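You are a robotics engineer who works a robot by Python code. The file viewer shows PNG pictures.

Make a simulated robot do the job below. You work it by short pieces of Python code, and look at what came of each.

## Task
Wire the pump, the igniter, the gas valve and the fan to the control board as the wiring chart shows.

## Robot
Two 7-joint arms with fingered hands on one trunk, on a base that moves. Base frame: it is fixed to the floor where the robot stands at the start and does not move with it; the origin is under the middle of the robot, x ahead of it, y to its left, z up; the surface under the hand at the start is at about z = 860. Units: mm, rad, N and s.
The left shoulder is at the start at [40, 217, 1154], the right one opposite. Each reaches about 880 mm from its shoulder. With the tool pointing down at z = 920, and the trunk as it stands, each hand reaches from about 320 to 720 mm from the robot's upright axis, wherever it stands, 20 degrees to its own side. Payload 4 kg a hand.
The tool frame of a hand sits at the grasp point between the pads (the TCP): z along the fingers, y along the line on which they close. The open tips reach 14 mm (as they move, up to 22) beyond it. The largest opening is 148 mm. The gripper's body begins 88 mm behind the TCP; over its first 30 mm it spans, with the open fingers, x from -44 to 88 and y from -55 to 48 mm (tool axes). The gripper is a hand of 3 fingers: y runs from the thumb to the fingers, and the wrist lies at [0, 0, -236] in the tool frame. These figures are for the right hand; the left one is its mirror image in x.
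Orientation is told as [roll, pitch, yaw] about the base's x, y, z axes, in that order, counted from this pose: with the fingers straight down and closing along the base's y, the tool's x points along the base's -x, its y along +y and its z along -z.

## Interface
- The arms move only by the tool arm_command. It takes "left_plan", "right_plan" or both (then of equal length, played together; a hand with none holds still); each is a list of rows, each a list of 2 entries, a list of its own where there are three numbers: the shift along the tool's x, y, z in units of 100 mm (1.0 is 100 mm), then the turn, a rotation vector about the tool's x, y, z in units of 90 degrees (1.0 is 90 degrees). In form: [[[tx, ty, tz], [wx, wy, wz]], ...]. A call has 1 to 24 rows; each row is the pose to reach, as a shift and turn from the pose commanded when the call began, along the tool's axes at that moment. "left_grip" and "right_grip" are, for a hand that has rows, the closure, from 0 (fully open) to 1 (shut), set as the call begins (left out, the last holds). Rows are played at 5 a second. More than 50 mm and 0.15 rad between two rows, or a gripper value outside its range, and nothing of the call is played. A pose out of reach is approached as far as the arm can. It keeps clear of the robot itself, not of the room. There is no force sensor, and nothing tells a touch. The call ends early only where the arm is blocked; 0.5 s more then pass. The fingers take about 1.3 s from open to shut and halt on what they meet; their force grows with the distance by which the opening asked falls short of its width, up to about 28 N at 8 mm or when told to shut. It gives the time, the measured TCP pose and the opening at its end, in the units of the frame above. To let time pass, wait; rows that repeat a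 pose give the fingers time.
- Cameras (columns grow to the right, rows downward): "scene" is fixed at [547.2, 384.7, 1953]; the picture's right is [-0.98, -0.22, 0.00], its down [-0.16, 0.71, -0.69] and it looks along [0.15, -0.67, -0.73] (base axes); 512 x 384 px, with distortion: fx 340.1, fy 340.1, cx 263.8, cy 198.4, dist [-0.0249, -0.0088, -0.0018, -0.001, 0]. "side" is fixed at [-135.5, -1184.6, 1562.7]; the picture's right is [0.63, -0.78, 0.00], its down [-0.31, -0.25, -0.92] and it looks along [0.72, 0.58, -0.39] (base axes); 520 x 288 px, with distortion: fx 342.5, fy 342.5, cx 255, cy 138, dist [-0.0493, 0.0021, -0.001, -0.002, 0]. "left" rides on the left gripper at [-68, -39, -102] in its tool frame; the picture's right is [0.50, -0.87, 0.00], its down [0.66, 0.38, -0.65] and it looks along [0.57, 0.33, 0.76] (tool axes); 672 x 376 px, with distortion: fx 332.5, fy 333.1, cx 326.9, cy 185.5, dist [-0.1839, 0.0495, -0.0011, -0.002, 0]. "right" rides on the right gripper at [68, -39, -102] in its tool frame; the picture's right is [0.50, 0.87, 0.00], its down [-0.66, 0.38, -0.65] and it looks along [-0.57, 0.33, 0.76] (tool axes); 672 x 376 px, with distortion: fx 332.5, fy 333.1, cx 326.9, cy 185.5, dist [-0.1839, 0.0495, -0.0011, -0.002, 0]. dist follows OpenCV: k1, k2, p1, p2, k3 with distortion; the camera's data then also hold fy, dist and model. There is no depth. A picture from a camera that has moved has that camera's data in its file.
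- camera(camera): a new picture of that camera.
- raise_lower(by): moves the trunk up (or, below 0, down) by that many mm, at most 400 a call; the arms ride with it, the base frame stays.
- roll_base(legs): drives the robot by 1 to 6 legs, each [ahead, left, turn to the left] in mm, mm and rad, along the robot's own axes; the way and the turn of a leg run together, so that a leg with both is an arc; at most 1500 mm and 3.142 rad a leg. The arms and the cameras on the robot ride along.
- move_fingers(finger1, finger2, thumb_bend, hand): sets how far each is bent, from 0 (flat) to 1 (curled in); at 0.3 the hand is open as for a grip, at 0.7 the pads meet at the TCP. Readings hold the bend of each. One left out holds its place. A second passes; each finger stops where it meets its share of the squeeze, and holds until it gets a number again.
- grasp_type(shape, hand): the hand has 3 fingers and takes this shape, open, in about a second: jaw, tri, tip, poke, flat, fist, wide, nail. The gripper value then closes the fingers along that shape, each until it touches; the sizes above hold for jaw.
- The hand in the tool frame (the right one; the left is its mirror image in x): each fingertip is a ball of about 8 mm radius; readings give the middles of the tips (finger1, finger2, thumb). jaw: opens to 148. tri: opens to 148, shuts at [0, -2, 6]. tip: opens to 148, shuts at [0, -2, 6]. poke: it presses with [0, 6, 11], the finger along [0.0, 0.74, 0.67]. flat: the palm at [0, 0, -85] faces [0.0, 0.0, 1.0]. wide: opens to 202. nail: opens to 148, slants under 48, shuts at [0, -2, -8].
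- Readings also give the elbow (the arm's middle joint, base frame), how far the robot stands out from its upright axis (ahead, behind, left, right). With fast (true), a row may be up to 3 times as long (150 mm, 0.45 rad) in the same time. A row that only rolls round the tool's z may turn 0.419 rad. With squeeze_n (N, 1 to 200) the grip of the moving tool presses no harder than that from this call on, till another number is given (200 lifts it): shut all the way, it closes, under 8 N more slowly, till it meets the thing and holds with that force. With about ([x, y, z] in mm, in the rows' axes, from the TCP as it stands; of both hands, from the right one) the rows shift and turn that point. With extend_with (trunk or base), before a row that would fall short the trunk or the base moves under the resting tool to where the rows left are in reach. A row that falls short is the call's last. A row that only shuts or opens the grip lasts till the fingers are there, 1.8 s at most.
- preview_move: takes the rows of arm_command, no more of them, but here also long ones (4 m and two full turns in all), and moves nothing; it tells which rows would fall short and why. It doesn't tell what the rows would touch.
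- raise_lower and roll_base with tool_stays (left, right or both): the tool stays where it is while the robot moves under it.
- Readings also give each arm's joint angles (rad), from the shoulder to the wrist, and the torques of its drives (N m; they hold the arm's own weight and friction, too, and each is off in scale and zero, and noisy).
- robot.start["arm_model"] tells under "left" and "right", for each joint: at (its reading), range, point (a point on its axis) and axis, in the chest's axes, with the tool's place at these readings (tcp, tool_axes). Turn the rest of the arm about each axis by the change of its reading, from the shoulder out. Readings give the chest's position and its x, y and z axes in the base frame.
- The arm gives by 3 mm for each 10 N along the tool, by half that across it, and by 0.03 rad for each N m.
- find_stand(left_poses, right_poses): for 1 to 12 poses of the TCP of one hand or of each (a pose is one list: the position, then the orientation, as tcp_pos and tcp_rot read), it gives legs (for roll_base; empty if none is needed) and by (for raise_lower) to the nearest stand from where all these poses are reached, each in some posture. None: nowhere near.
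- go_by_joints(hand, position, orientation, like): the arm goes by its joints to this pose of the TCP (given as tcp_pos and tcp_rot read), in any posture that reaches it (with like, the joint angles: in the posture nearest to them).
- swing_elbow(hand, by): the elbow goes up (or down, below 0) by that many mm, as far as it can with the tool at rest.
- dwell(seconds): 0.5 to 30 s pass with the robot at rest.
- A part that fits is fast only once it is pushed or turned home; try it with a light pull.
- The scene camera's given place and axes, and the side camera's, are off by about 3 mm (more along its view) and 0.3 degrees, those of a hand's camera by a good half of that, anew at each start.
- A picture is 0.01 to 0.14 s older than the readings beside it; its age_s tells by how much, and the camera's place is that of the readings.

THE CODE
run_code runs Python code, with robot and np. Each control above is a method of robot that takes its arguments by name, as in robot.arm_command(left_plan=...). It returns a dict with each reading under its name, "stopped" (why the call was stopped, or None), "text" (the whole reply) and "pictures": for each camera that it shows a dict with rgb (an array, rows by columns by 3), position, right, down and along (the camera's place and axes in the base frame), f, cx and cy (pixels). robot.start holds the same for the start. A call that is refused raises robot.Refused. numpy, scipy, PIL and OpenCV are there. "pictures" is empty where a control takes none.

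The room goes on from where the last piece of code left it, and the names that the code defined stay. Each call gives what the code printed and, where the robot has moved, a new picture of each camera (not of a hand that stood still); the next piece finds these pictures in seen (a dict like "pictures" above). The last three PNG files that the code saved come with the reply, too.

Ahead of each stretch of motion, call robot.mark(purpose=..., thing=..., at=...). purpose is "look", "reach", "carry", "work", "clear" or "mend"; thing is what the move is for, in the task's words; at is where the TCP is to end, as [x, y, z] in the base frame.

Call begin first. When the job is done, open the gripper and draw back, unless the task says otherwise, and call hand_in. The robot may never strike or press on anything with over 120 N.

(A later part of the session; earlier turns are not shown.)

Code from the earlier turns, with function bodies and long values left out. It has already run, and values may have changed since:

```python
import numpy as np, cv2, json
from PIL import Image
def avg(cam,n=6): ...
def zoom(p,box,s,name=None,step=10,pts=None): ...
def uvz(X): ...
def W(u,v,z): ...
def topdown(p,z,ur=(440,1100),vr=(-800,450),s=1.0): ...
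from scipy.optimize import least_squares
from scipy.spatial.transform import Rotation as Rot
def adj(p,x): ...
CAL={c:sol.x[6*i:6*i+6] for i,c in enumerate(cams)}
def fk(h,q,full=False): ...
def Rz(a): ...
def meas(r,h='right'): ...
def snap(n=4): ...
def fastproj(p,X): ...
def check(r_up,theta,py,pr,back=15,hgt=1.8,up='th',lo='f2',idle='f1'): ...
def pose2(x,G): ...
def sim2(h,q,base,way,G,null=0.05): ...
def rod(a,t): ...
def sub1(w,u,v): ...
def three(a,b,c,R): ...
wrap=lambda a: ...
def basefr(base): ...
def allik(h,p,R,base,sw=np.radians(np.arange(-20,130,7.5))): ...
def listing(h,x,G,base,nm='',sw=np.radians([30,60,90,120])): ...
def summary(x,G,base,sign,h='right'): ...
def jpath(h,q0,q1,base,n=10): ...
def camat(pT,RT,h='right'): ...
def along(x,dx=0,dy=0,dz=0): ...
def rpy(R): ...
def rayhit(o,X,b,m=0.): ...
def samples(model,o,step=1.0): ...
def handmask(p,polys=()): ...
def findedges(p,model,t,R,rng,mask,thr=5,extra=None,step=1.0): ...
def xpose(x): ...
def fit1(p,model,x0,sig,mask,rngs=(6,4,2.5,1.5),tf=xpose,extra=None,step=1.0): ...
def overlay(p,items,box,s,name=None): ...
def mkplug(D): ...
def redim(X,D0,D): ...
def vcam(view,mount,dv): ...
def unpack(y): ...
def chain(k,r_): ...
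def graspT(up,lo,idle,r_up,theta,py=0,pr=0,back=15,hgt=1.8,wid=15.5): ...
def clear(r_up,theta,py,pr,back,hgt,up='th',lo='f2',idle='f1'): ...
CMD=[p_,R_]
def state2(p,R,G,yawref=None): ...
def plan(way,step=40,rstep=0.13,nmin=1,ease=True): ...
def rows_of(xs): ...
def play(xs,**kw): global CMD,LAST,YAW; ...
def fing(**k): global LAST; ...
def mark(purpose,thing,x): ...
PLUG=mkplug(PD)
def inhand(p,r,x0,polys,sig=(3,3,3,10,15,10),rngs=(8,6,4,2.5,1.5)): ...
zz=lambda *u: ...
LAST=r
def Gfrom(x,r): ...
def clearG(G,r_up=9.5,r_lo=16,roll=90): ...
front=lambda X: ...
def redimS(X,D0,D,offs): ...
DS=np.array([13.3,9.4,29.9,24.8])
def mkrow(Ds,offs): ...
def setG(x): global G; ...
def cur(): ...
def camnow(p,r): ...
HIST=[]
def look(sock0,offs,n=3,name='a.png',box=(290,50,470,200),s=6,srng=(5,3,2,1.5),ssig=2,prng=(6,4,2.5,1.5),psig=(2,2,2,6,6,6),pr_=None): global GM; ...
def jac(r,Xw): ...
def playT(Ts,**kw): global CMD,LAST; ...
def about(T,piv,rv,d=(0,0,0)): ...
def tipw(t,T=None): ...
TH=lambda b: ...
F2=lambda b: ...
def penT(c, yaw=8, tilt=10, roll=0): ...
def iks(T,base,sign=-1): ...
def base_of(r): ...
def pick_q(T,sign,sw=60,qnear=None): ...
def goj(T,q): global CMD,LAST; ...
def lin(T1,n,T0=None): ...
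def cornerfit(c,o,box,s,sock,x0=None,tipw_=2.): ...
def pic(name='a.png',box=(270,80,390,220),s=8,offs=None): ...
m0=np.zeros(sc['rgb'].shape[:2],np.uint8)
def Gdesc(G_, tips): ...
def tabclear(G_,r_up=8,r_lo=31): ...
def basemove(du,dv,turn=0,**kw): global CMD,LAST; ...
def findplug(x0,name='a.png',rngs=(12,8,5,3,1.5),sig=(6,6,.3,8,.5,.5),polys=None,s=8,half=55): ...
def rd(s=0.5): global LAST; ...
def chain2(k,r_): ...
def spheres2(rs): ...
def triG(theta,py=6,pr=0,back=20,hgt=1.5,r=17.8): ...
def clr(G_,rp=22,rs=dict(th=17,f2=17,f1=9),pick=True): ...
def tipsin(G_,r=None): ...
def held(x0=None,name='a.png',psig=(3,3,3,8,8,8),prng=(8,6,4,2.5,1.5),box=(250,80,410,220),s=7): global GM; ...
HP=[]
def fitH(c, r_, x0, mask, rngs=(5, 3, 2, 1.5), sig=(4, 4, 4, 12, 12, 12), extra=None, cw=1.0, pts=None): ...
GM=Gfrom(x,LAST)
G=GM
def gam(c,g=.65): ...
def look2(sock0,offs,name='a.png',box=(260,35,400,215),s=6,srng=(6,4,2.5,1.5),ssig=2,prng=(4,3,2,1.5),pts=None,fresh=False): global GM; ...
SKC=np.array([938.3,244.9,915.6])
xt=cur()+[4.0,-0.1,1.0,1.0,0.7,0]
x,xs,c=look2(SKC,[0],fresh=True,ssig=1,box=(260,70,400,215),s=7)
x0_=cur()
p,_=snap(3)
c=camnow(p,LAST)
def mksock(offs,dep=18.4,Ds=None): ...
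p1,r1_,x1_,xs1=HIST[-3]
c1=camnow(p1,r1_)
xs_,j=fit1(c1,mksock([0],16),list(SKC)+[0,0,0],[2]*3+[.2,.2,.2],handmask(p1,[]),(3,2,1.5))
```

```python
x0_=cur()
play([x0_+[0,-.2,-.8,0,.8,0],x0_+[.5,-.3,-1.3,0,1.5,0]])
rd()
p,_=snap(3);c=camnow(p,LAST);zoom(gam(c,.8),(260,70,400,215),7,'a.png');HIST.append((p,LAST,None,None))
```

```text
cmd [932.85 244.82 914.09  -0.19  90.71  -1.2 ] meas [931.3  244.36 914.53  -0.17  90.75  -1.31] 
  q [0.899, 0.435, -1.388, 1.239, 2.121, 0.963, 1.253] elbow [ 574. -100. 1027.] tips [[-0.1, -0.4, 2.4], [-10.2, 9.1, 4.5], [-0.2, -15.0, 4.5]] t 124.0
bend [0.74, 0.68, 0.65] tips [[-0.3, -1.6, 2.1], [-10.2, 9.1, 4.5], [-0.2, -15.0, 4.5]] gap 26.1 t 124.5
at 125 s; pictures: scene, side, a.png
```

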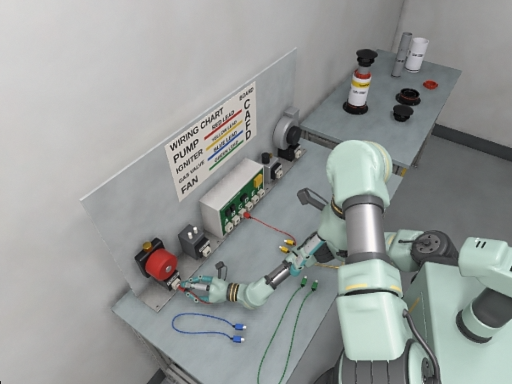

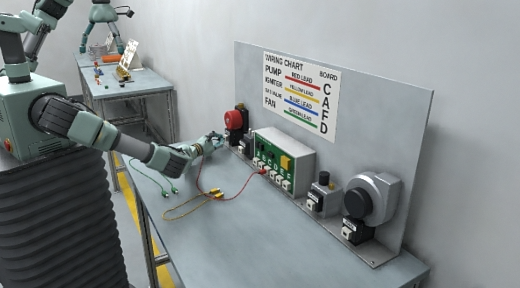

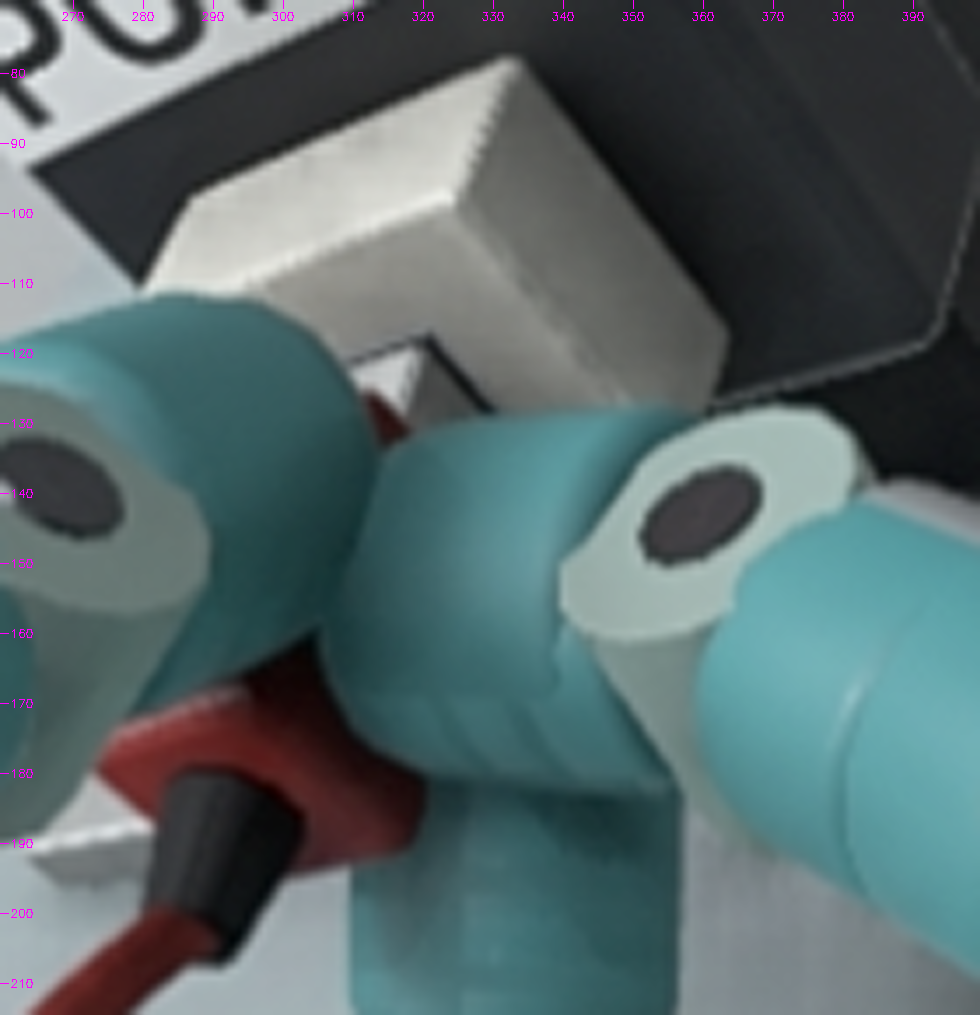

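```python
PLUG2=[dict(PLUG[0],crease=True),PLUG[1],PLUG[2]]
def seat(x0=None,offs=[0],dep=16,name='a.png',box=(260,70,400,215),s=7,pr_=None,rngs=(4,3,2,1.5),pts=None,d0=None):
    p,r_=(snap(3)[0],LAST) if pr_ is None else pr_
    c=camnow(p,r_);m=handmask(p,HP)
    tt,RR=xpose(np.r_[SKC+[-3,0,0],0,90,0]);o=RR.T@(c['position']-tt)
    xs,j=fit1(c,mksock(offs,dep),list(SKC)+[0,0,0],[1,1,1,.7,1,.7],m,(5,3,2,1.5),extra=lambda X:~rayhit(o,(X-tt)@RR,dict(c=np.array([-10.,0,0]),h=np.array([22,9.,9])),1.))
    ts,Rs=xpose(xs)
    def tf(y): # y: gap, dv, dz at the mouth, yaw, roll, pitch
        R=Rs@Rz(np.radians(y[3]))@Rot.from_euler('xy',np.radians([y[4],-y[5]])).as_matrix();return ts+Rs@[0,y[1],y[2]]-R[:,0]*y[0],R
    y0=np.array([max(xs[0]-state2(*meas(r_),GM,0)[0],0) if d0 is None else d0,0,0,0,90,0.]);sig=np.array([3,.3,.3,4,2,4])
    if pts: y0=least_squares(lambda y:np.r_[np.concatenate([fastproj(c,(tf(y)[0]+tf(y)[1]@np.array(P_))[None])[0]-u for P_,u in pts])/.7,(y-y0)/sig],y0).x
    y,i=fit1(c,PLUG2,y0,sig,m,rngs,tf=tf,step=.5,extra=lambda X:(X-ts)@Rs[:,0]<-1)
    print('sock',xs,j['n'],j['rms'],'\n gap,dv,dz,yaw,roll,pitch',y,i['n'],i['rms'],'sd',i['sd'])
    t,R=tf(y);pm,Rm=meas(r_);Gs=(R.T@(pm-t),R.T@Rm);print(' tips',*tipsin(Gs,r_))
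    overlay(gam(c,.75),[(PLUG2,tf(y),(255,255,0)),(mksock(offs,dep),xpose(xs),(255,0,255))],box,s,name);return y,xs,Gs
y,xs,Gs=seat(pr_=(p,LAST),pts=[([-25.1,7.2,-7.4],(273,179)),([-25.1,-7.2,7.4],(318.5,191)),([-25.1,7.2,7.4],(295,167.5))])
```

```text
sock [939.05 245.32 914.94   2.14   0.85  -0.89] 96 0.3 
 gap,dv,dz,yaw,roll,pitch [ 7.47 -0.26 -0.66  1.96 86.65  0.6 ] 53 0.46 sd [0.35 0.25 0.21 0.54 0.85 0.45]
 tips [-17.3   0.6  12.3] [-17.1 -13.1   6.8] [-16.3  13.    6.7]
at 125 s; pictures: a.png
```

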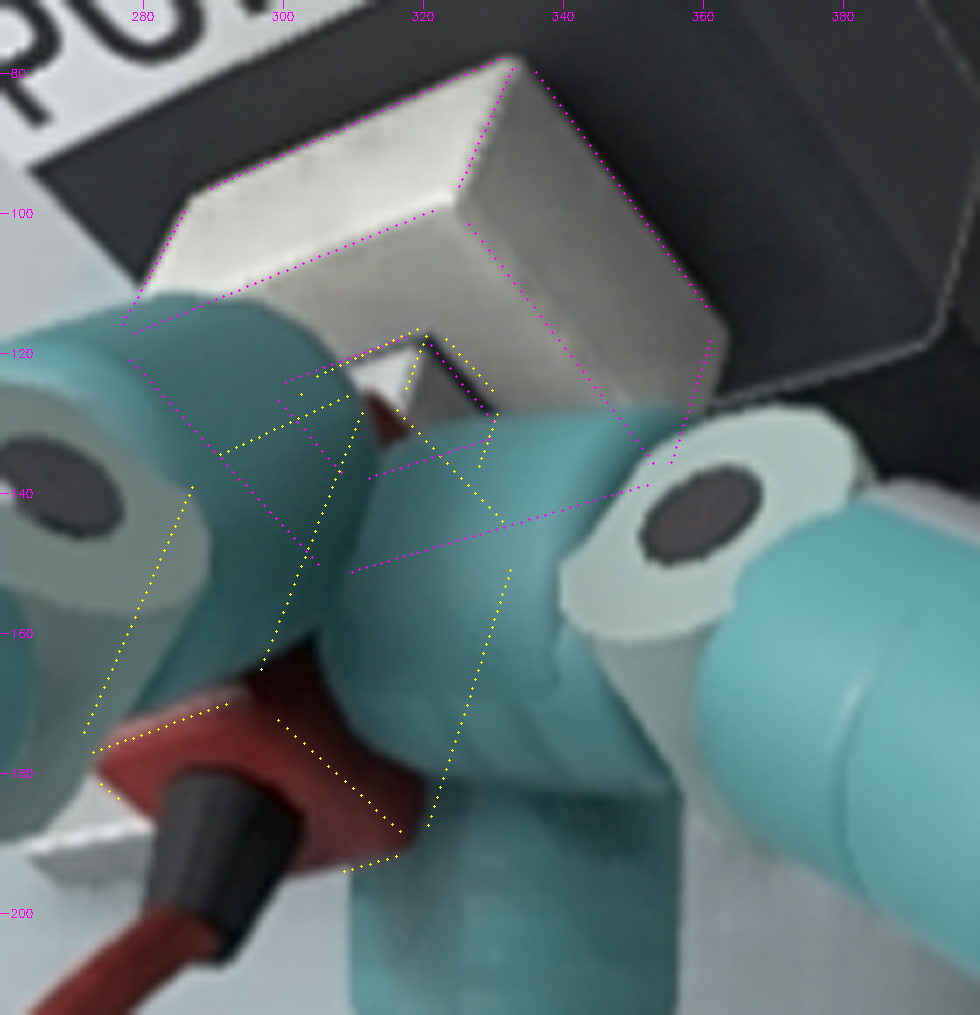

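```python
GM=Gs;x0_=cur()
play([x0_+[2.5,0,0,0,0,0],x0_+[5,0,0,0,0,0]]);print(LAST['right_joint torques'])
y,xs,Gs=seat(d0=4.5)
```

```text
cmd [937.85 244.82 914.09  -0.19  90.71  -1.2 ] meas [938.07 244.93 915.91  -0.25  90.78  -1.39] 
  q [0.906, 0.426, -1.384, 1.21, 2.122, 0.944, 1.271] elbow [ 579.  -99. 1029.] tips [[-2.7, -1.9, 0.3], [-5.7, 9.6, 4.0], [0.2, -13.4, 5.0]] t 125.5
[20.57, 1.38, 4.64, 4.43, -0.78, -0.09, 0.06]
sock [939.11 246.2  916.14   1.41   0.71  -0.95] 71 0.34 
 gap,dv,dz,yaw,roll,pitch [ 2.16 -0.11 -0.18 -6.41 89.97  7.08] 43 0.54 sd [0.3  0.29 0.26 0.74 0.52 0.86]
 tips [-16.5   2.7  14.5] [-14.1  -9.5  14.9] [-11.7  13.6  10.1]
at 126 s; pictures: scene, right, side, a.png
```

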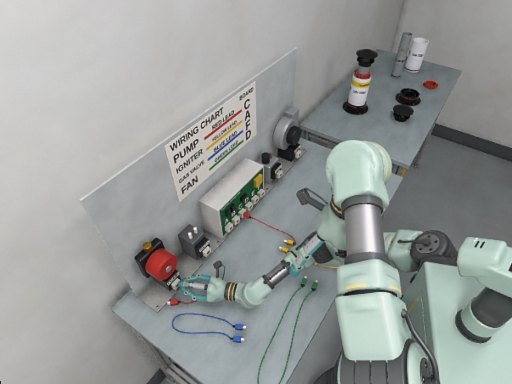

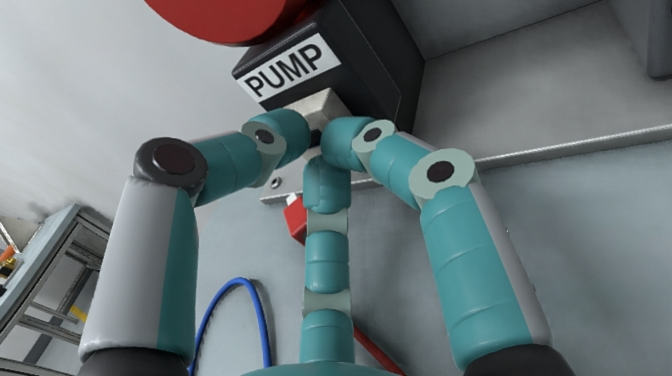

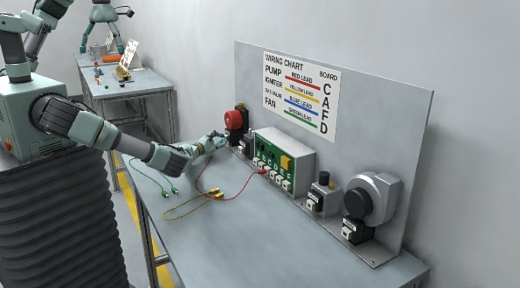

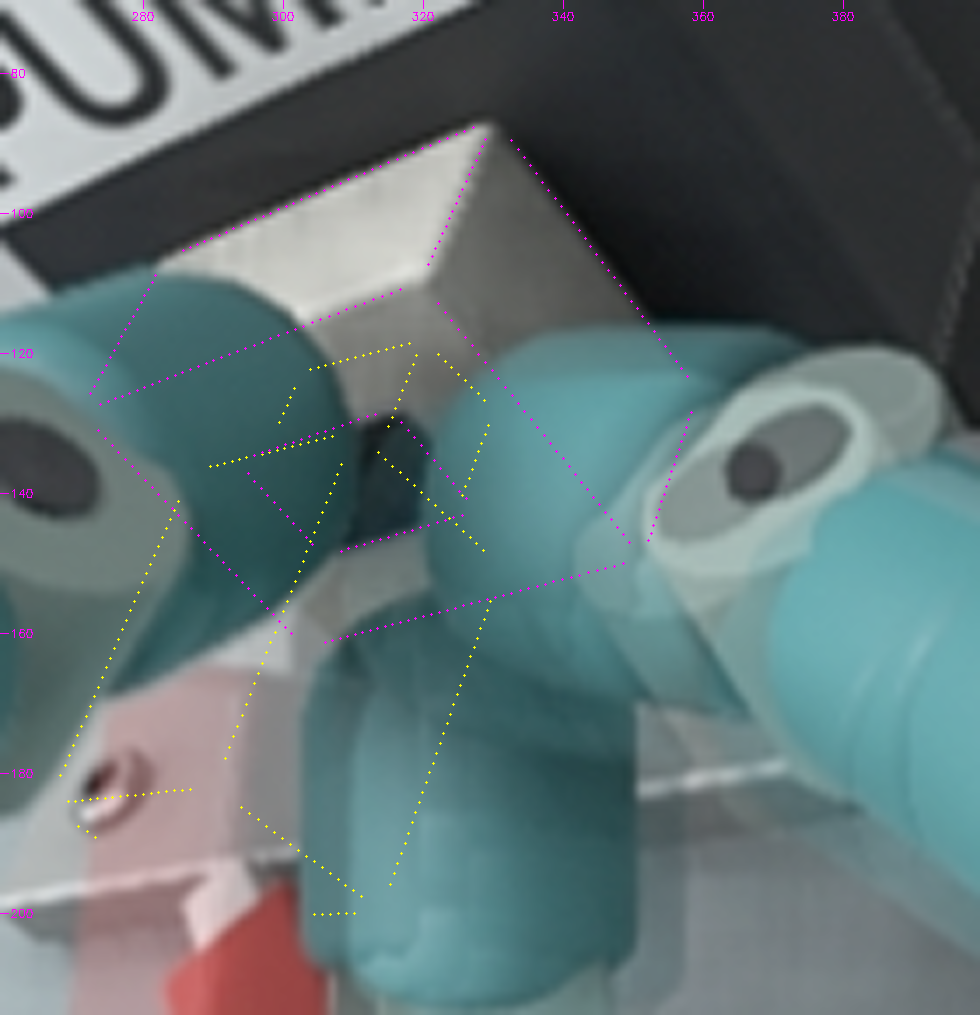

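```python
rd();p,_=snap(3);c=camnow(p,LAST);zoom(gam(c,.8),(240,160,400,376),4,'a.png');
sc=avg('scene',6);scA=adj(sc,CAL['scene']);zoom(sc,(145,265,215,325),14,'b.png');
Image.fromarray(topdown(scA,868,(640,1000),(-300,400),1.8)).save('c.png')
```

```text
bend [0.7, 0.69, 0.69] tips [[5.8, 0.9, 7.4], [-6.3, 3.5, 7.8], [0.0, -11.3, 5.2]] gap 16.3 t 126.4
at 126 s; pictures: scene, right, side, a.png, b.png, c.png
```

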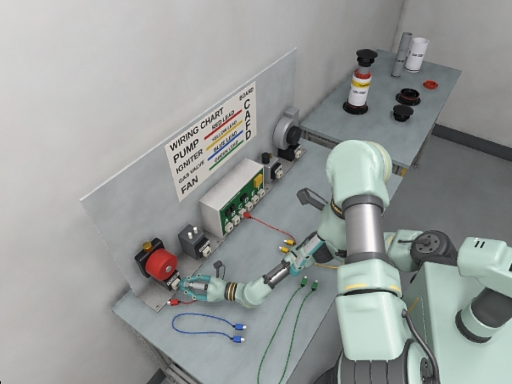

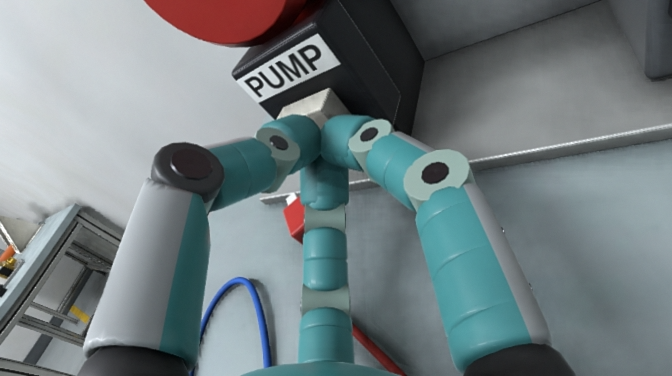

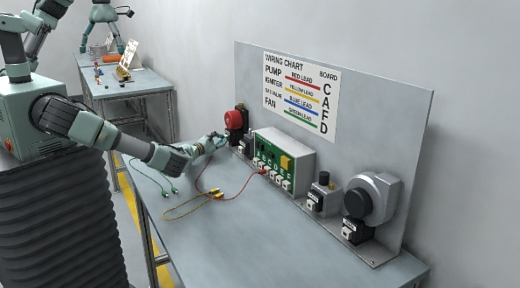

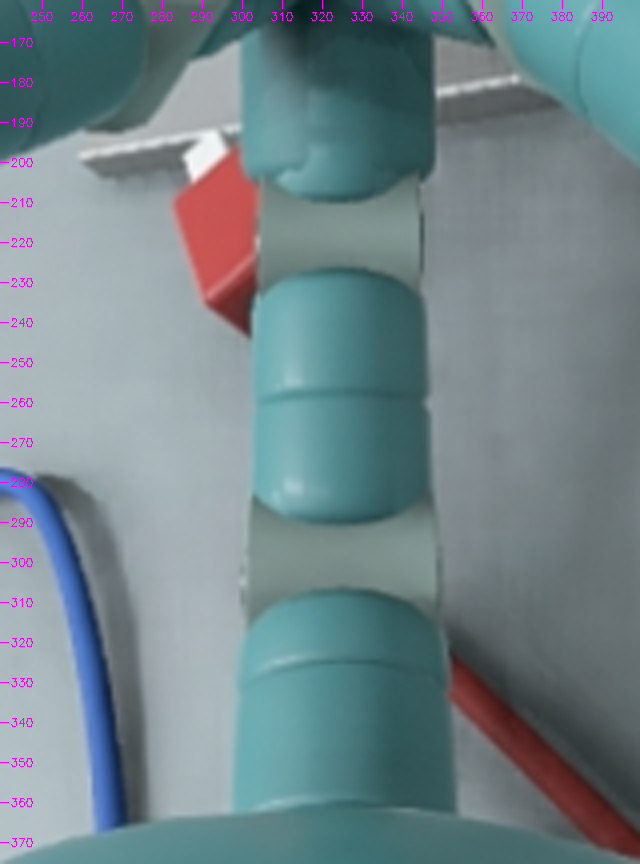

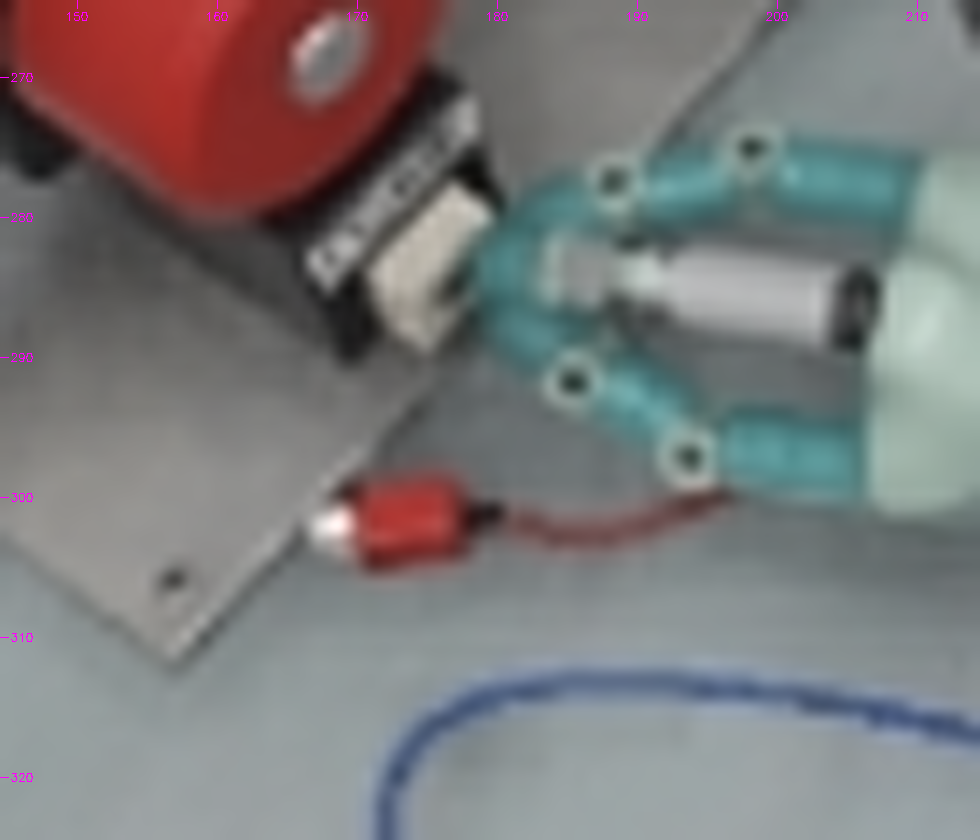

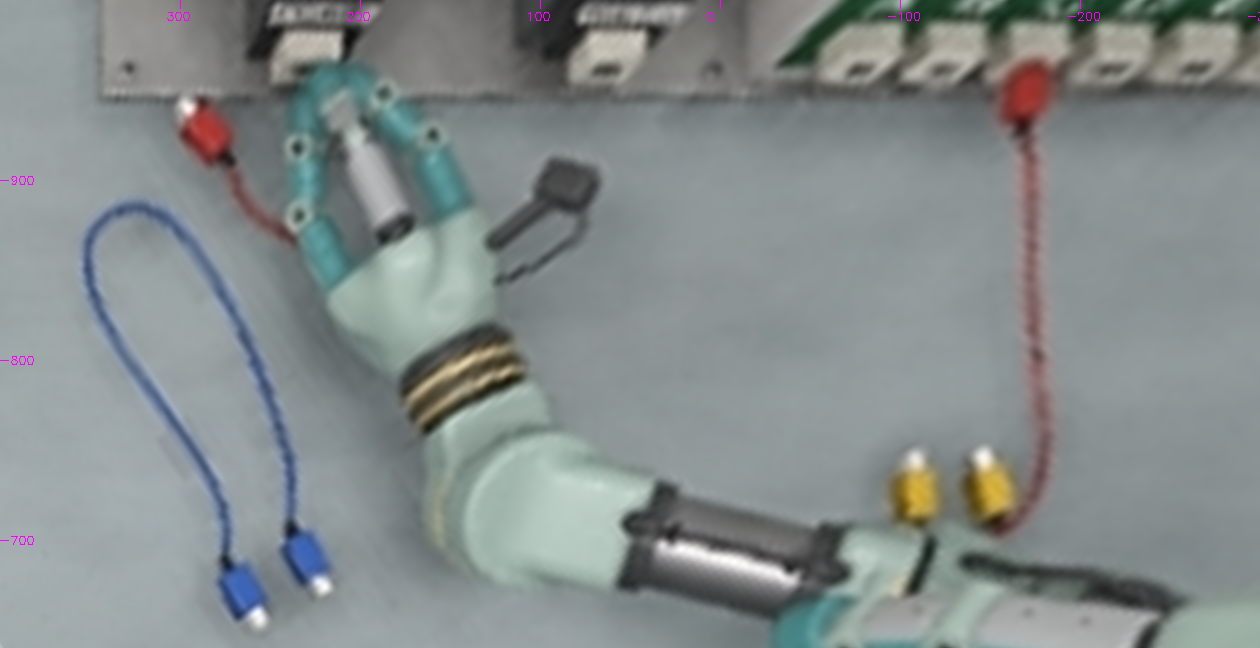

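```python
x,i=fit1(scA,PLUG,[935,291,867.9,42,0,0],[4,4,.1,8,.1,.1],m0,(3,2,1.5,1),step=1.5);print(x,i['n'],i['rms'])
x2,i=fit1(c,PLUG,x,[3,3,.3,6,.5,.5],handmask(p,[[(300,150),(352,150),(352,376),(300,376)]]),(8,5,3,1.5),step=.6);print(x2,i['n'],i['rms'])
overlay(c,[(PLUG,xpose(x2),(255,255,0))],(260,170,340,260),9,'a.png')
XP=np.r_[x2[:2],867.9,x2[3],0,0];b0=base_of(LAST)
G3=triG(56,py=6,pr=1,back=19,hgt=1.2);clr(G3,rs=dict(th=16.5,f2=16.5,f1=9))
for sg in(1,-1):
    print(sg,'pick',summary(XP,G3,b0,sg));print('   mid',summary([900,260,920,20,45,0],G3,b0,sg));print('   ins',summary(np.r_[SKC,0,90,0],G3,b0,sg))
print(LAST['right_joint angles'])
```

```text
[933.66 293.85 867.9   42.78  -0.    -0.  ] 67 0.16
[938.36 296.79 867.99  42.2   -0.18   0.5 ] 83 0.26
{'tab': '-1.7 th1', 'twL': '-7.0 th1', 'twR': '-1.4 f21', 'own': '3.2 f22', 'TAB': '9.1 f20', 'WR': 19, 'OWNH': '1.1 f12', 'HOUS': '-1.5 f11', 'BRD': '16.5 f11', 'P88': '1.1 f10'}
1 pick 75:-2.9,0.7,-1.4 z1075 | 90:-2.8,0.6,-1.1 z1105 | 105:-2.9,0.5,-0.8 z1136 q4=1.02
   mid 
   ins 15:-2.8,0.3,-0.8 z935 | 45:2.4,0.3,0.7 z968 | 60:2.2,0.4,1.1 z995 | 75:2.1,0.6,1.3 z1027 | 90:2.1,0.7,1.5 z1060 | 105:2.2,0.9,1.6 z1094 | 120:2.2,1.0,1.8 z1126 q4=1.20
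-1 pick 15:0.5,-0.9,1.3 z991 | 30:0.5,-0.8,1.5 z1003 | 45:0.6,-0.8,1.6 z1022 | 60:0.6,-0.7,1.8 z1046 | 75:0.6,-0.7,2.1 z1075 | 90:0.6,-0.6,2.3 z1105 | 105:0.5,-0.5,2.6 z1136 | 120:0.4,-0.4,2.9 z1164 q4=1.02
   mid 15:0.7,-1.1,2.1 z951 | 30:0.7,-1.0,2.3 z968 | 45:0.7,-0.9,2.5 z996 | 60:0.6,-0.8,2.7 z1031 | 90:0.4,-0.6,-2.9 z1116 | 105:0.2,-0.6,-2.6 z1160 | 120:0.1,-0.6,-2.2 z1201 q4=1.43
   ins 15:0.5,-0.3,2.5 z935 | 30:-0.1,-0.2,-2.9 z948 | 45:-0.6,-0.3,-2.2 z968 | 60:-0.7,-0.4,-1.8 z995 | 75:-0.7,-0.6,-1.5 z1027 | 90:-0.6,-0.7,-1.3 z1060 | 105:-0.5,-0.9,-1.0 z1094 | 120:-0.4,-1.0,-0.8 z1126 q4=1.20
[0.906, 0.426, -1.384, 1.21, 2.122, 0.944, 1.271]
at 126 s; pictures: a.png
```

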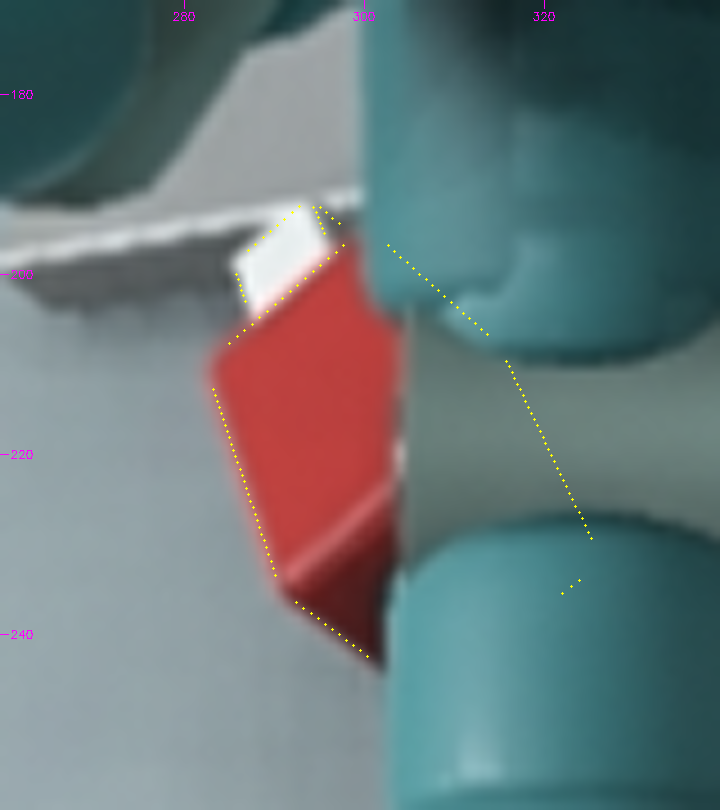

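```python
XP=np.array([936.5,295.5,867.9,42.4,0,0])
def pathclear(q0,q1,base,rs=dict(th=23,f2=23,f1=23),n=10):
    c,Rb=basefr(base);nm,X,ra=spheres2(rs)
    for t in np.linspace(0,1,n+1):
        x,R,pp,aa=fk('right',q0+(q1-q0)*t,True);Y=np.array([uvz(y) for y in c+(x+X@R.T)@Rb.T]);k=(Y[:,2]-ra).argmin();j=(Y[:,0]+ra).argmax()
        print('  tcp',uvz(c+Rb@x).round(),'low %.0f %s'%(Y[k,2]-ra[k]-860,nm[k]),'umax %.0f %s'%(Y[j,0]+ra[j],nm[j]),'elbow',uvz(c+Rb@pp[3]).round())
Tr=(CMD[0]+W(-38,8,22),CMD[1]);q0=pick_q(Tr,1,75)[1]
Th=pose2(along(XP,-34,0,32),G3);q1=pick_q(Th,-1,65,q0)[1];print(q0,q1);pathclear(q0,q1,b0)
```

```text
[ 0.91  0.46 -1.42  1.4   2.16  1.1   1.12] [ 0.95  0.43 -1.07  1.32  0.64 -0.91  1.99]
  tcp [882. 238. 936.] low 26 f20 umax 904 f12 elbow [ 580. -108. 1030.]
  tcp [868. 278. 974.] low 39 wrist umax 894 f12 elbow [ 581. -106. 1032.]
  tcp [847. 313. 998.] low 48 wrist umax 878 f11 elbow [ 583. -104. 1034.]
  tcp [ 823.  340. 1009.] low 58 wrist umax 858 f11 elbow [ 584. -103. 1035.]
  tcp [ 803.  359. 1005.] low 68 wrist umax 840 f11 elbow [ 585. -101. 1037.]
  tcp [791. 369. 989.] low 69 f20 umax 828 f11 elbow [ 587.  -99. 1039.]
  tcp [791. 369. 967.] low 54 f20 umax 825 f11 elbow [ 588.  -98. 1041.]
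  tcp [803. 357. 943.] low 39 f20 umax 835 f11 elbow [ 589.  -96. 1043.]
  tcp [827. 335. 923.] low 27 f21 umax 855 f11 elbow [ 590.  -95. 1045.]
  tcp [860. 302. 911.] low 23 f21 umax 885 f11 elbow [ 591.  -94. 1047.]
  tcp [897. 260. 912.] low 30 th1 umax 920 f12 elbow [ 593.  -92. 1049.]
at 126 s; pictures: none, as the robot has not moved
```

```python
robot.mark(purpose='mend',thing='red lead, pump end',at=pose2(XP,G3)[0].round(1).tolist())
playT([(CMD[0]+W(-12,0,3),CMD[1]),(CMD[0]+W(-28,4,13),CMD[1]),Tr],right_grip=0.80)
goj(Th,q1);G=G3;GM=None;YAW=XP[3]
x,c=findplug(XP,polys=[])
print(state2(*meas(LAST),G,YAW),cur())
```

```text
cmd-meas [ 1.34  0.35 -0.06] tips [[19.6, 11.4, 5.8], [-20.0, 11.4, 6.0], [-0.3, -22.5, 6.0]] tau [18.55, 0.86, 4.99, 4.18, -0.98, -0.05, 0.02] t 127.8
goj None cmd-meas [-0.64  0.29 -1.17] q [0.976, 0.443, -1.107, 1.342, 0.646, -0.922, 2.032] elbow [ 593. -100. 1051.] tips [[19.6, 11.4, 5.8], [-20.0, 11.4, 6.0], [-0.3, -22.5, 6.0]] t 131.3
plug [937.3  295.62 868.    42.45  -0.23   0.01] 147 0.23
[911.97 272.34 901.06  42.61   0.09  -0.02] [911.39 272.57 899.9   42.4   -0.    -0.  ]
at 131 s; pictures: scene, right, side, a.png
```

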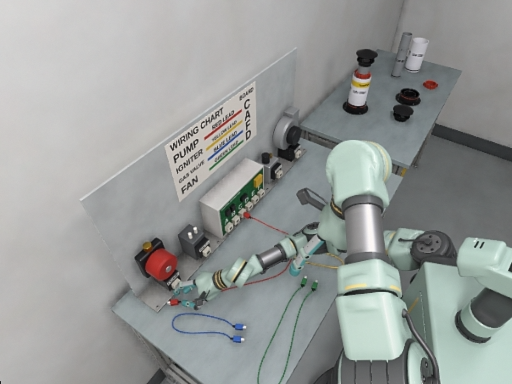

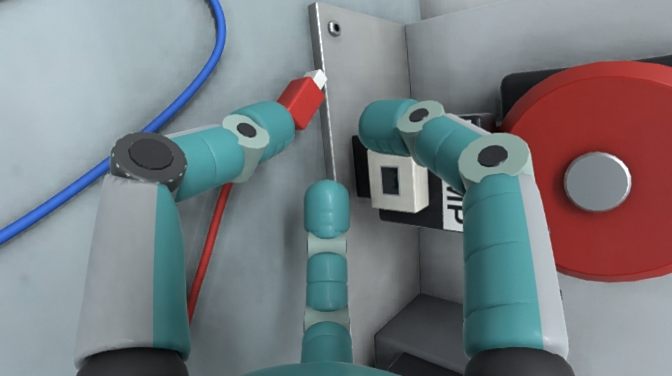

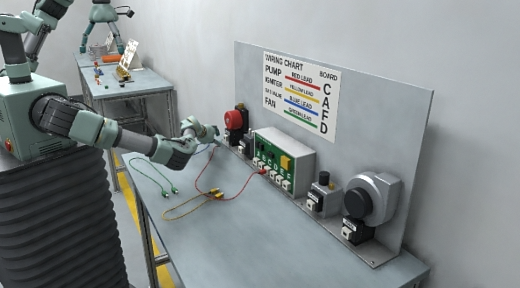

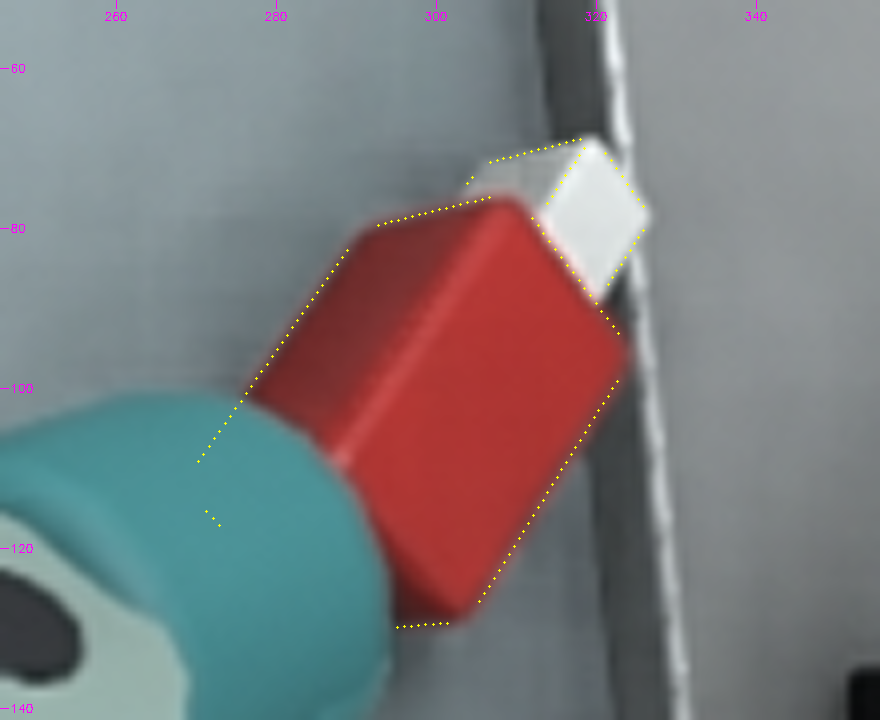

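```python
XP=np.array([937.3,295.6,867.9,42.45,0,0])
bias=np.r_[-0.3,0.2,0,0,0,0]
play(plan([along(XP,-9,0,7)+bias,XP+bias],step=20))
rd()
p,_=snap(2);c=camnow(p,LAST);x,i=fit1(c,PLUG,XP,(3,3,.3,4,.5,.5),handmask(p,[]),(5,3,1.5),step=.6);print(x,i['n'],i['rms'],state2(*meas(LAST),G,YAW))
GM=Gfrom(x,LAST);print(*tipsin(GM));PRE=(p,LAST,x)
overlay(c,[(PLUG,xpose(x),(255,255,0))],(240,80,400,240),6,'a.png');
```

```text
cmd [937.   295.8  867.9   42.45   0.     0.  ] meas [934.17 296.61 868.99  42.61   0.17   0.06] 
  q [0.998, 0.328, -1.131, 1.073, 0.614, -0.738, 1.92] elbow [ 592.  -54. 1052.] tips [[19.6, 11.4, 5.8], [-20.0, 11.4, 6.0], [0.4, -22.2, 5.1]] t 132.5
bend [0.62, 0.62, 0.62] tips [[19.6, 11.4, 5.8], [-20.0, 11.4, 6.0], [-0.1, -22.0, 5.9]] gap 38.9 t 133.0
[935.39 296.22 867.57  42.7   -0.67   0.11] 125 0.29 [934.15 296.7  869.01  42.57   0.17   0.13]
[-2.2 -0.7 28.9] [-23.2 -18.4   0.4] [-18.8  20.2   0.8]
at 133 s; pictures: scene, right, side, a.png
```

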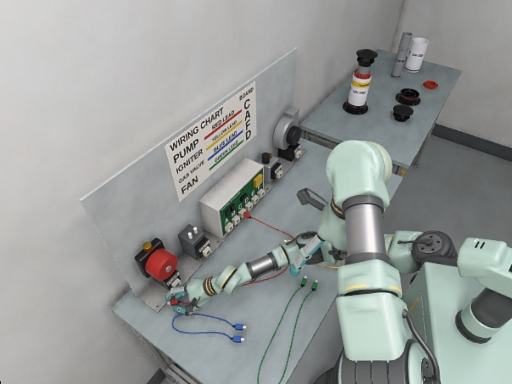

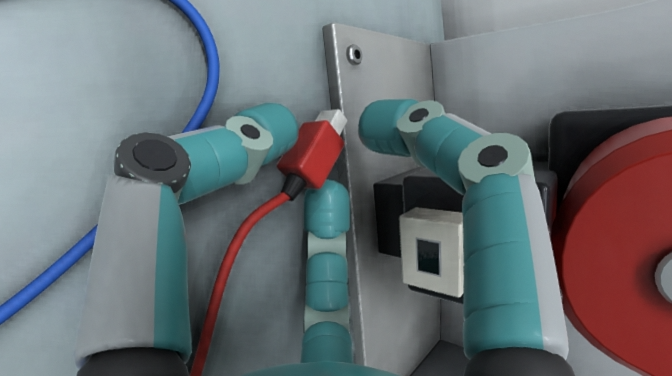

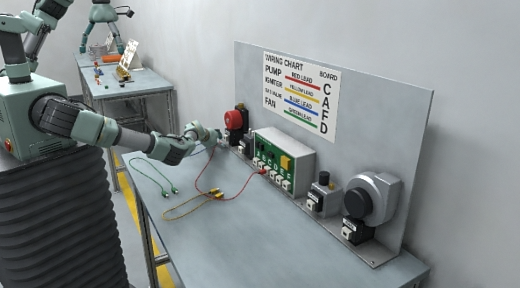

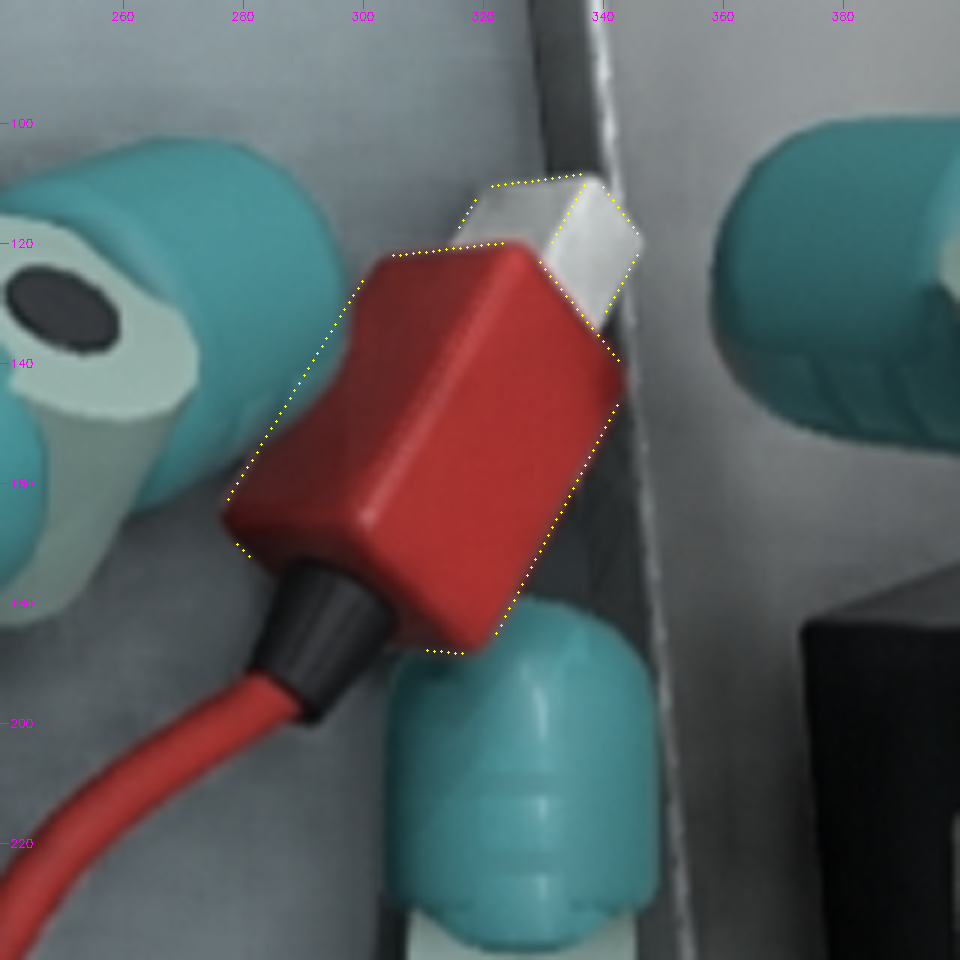

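```python
xc=along(cur(),1.3,-0.9,-2.2)
play([xc],right_grip=0.83)
play([xc,xc,xc],right_grip=0.97,squeeze_n=14)
rd()
def held(x0=None,name='a.png',prng=(6,4,2.5,1.5),box=(250,80,410,220),s=7,f1=False,pts=None):
    global GM
    p,_=snap(3);c=camnow(p,LAST);x0=state2(*meas(LAST),GM if GM is not None else G,YAW) if x0 is None else x0
    x,i=fitH(c,LAST,x0,handmask(p,HP),prng,sig=(3,3,3,8,8,8),f1=f1,pts=pts);GM=Gfrom(x,LAST)
    print('plug',x,i['n'],i['rms'],i['sd'],'\n handz',GM[1][:,2],'tips',*tipsin(GM))
    overlay(gam(c,.8),[(PLUG2,xpose(x),(255,255,0))],box,s,name);HIST.append((p,LAST,x,None));return x,c
def fitH(c,r_,x0,mask,rngs=(5,3,2,1.5),sig=(4,4,4,12,12,12),extra=None,cw=1.0,pts=None,f1=False,model=None):
    model=PLUG if model is None else model
    pm,Rm=meas(r_);F=np.array([pm+Rm@np.array(f) for f in r_['right_fingertips']]);x0=np.array(x0,float);x=x0.copy();sig=np.array(sig,float)
    def con(y):
        t,R=xpose(y);L=(F-t)@R;o=[cw*(L[1,1]+L[2,1])/.7,cw*((L[0,2]-13.6) if f1 else min(L[0,2]-13.6,0))/1.2]
        if pts: o+=list(np.concatenate([fastproj(c,(t+R@np.array(P_))[None])[0]-u for P_,u in pts])/.8)
        return np.r_[o,(y-x0)/sig]
    x=least_squares(con,x).x;info=None
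    for rng in rngs:
        X,e,n=findedges(c,model,*xpose(x),rng,mask,extra=extra,step=.5)
        def f(y):
            t,R=xpose(y);d=((fastproj(c,t+X@R.T)-e)*n).sum(1)/.6;k=max(1,rng/1.5)
            return np.r_[np.sign(d)*k*np.sqrt(np.log1p((d/k)**2)),con(y)]
        s=least_squares(f,x,x_scale=np.minimum(sig,1));x=s.x
        t,R=xpose(x);d=((fastproj(c,t+X@R.T)-e)*n).sum(1);info=dict(n=len(X),rms=round(float(np.sqrt(np.mean(np.minimum(d**2,1)))),2),sd=np.sqrt(np.diag(np.linalg.inv(s.jac.T@s.jac))))
    return x,info
x,c=held(PRE[2])
```

```text
cmd [938.57 296.01 865.7   42.45  -0.    -0.  ] meas [938.23 295.35 868.79  42.55   0.     0.06] 
  q [1.0, 0.323, -1.133, 1.052, 0.614, -0.723, 1.908] elbow [ 595.  -51. 1052.] tips [[14.8, 9.1, 4.5], [-16.8, 11.4, 6.2], [-0.4, -17.6, 4.9]] t 133.9
cmd [938.57 296.01 865.7   42.45  -0.    -0.  ] meas [937.83 295.86 867.12  42.55   0.08   0.14] 
  q [0.998, 0.323, -1.133, 1.051, 0.613, -0.721, 1.909] elbow [ 591.  -51. 1052.] tips [[5.5, 3.5, 3.4], [-13.1, 9.7, 6.1], [-0.3, -13.9, 5.1]] t 135.2
bend [0.71, 0.66, 0.66] tips [[5.5, 3.5, 3.4], [-13.1, 9.7, 6.1], [-0.3, -13.9, 5.1]] gap 26.9 t 135.7
plug [939.02 295.27 868.42  44.09  -3.95  -0.38] 67 0.23 [0.46 0.05 0.45 0.41 0.67 1.36] 
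 handz [ 0.83 -0.08 -0.56] tips [-13.1  -0.1  14.1] [-19.9 -13.4   1.1] [-17.6  13.4   2.5]
at 136 s; pictures: scene, right, side, a.png
```

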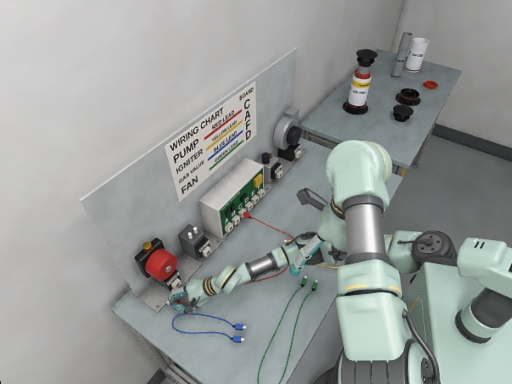

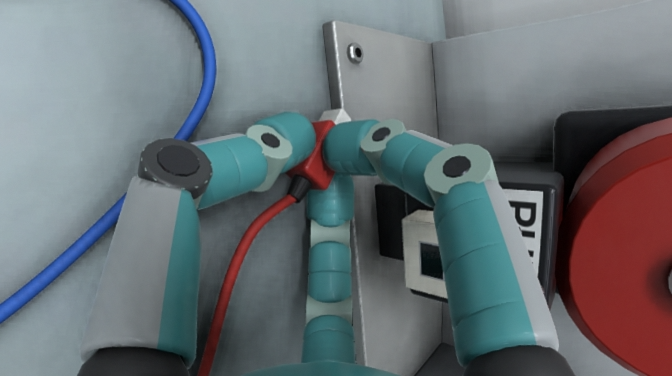

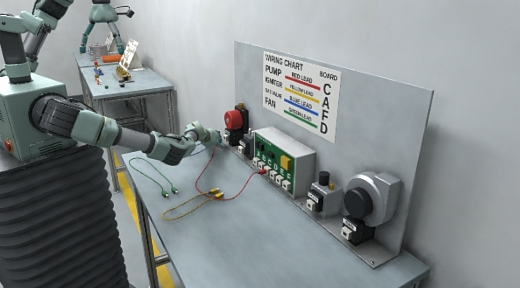

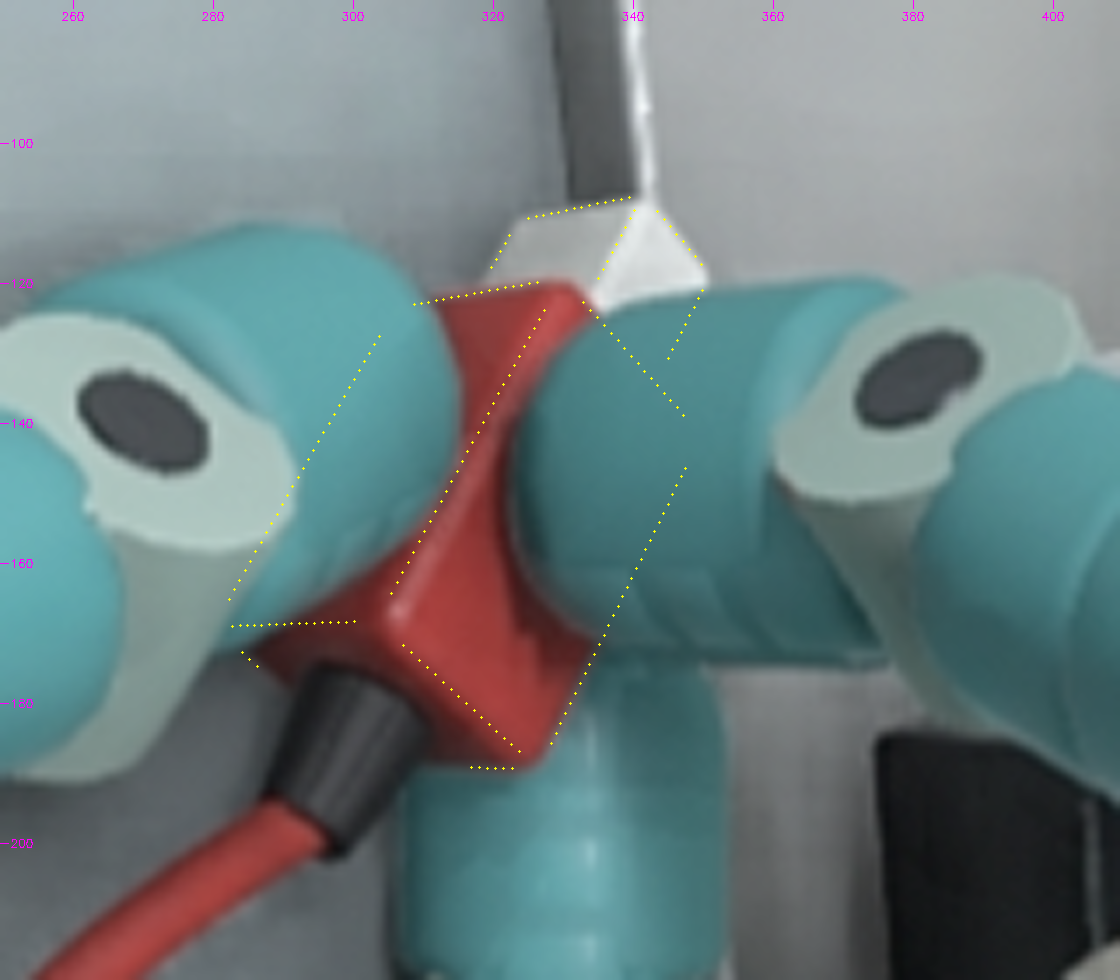

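```python
fing(finger1=0.70)
rd()
x,c=held()
```

```text
bend [0.69, 0.65, 0.67] tips [[9.6, 6.5, 5.6], [-12.6, 12.2, 7.1], [0.4, -10.8, 4.1]] None
bend [0.69, 0.65, 0.67] tips [[9.6, 6.5, 5.6], [-12.6, 12.2, 7.1], [0.4, -10.8, 4.1]] gap 26.6 t 137.2
plug [940.62 294.16 869.25  48.36  -0.55   0.23] 61 0.27 [0.36 0.04 0.33 0.43 0.95 0.66] 
 handz [ 0.81 -0.17 -0.56] tips [-8.3  1.1 15.2] [-19.5 -13.1   0.9] [-16.6  13.3   2.2]
at 137 s; pictures: scene, right, side, a.png
```

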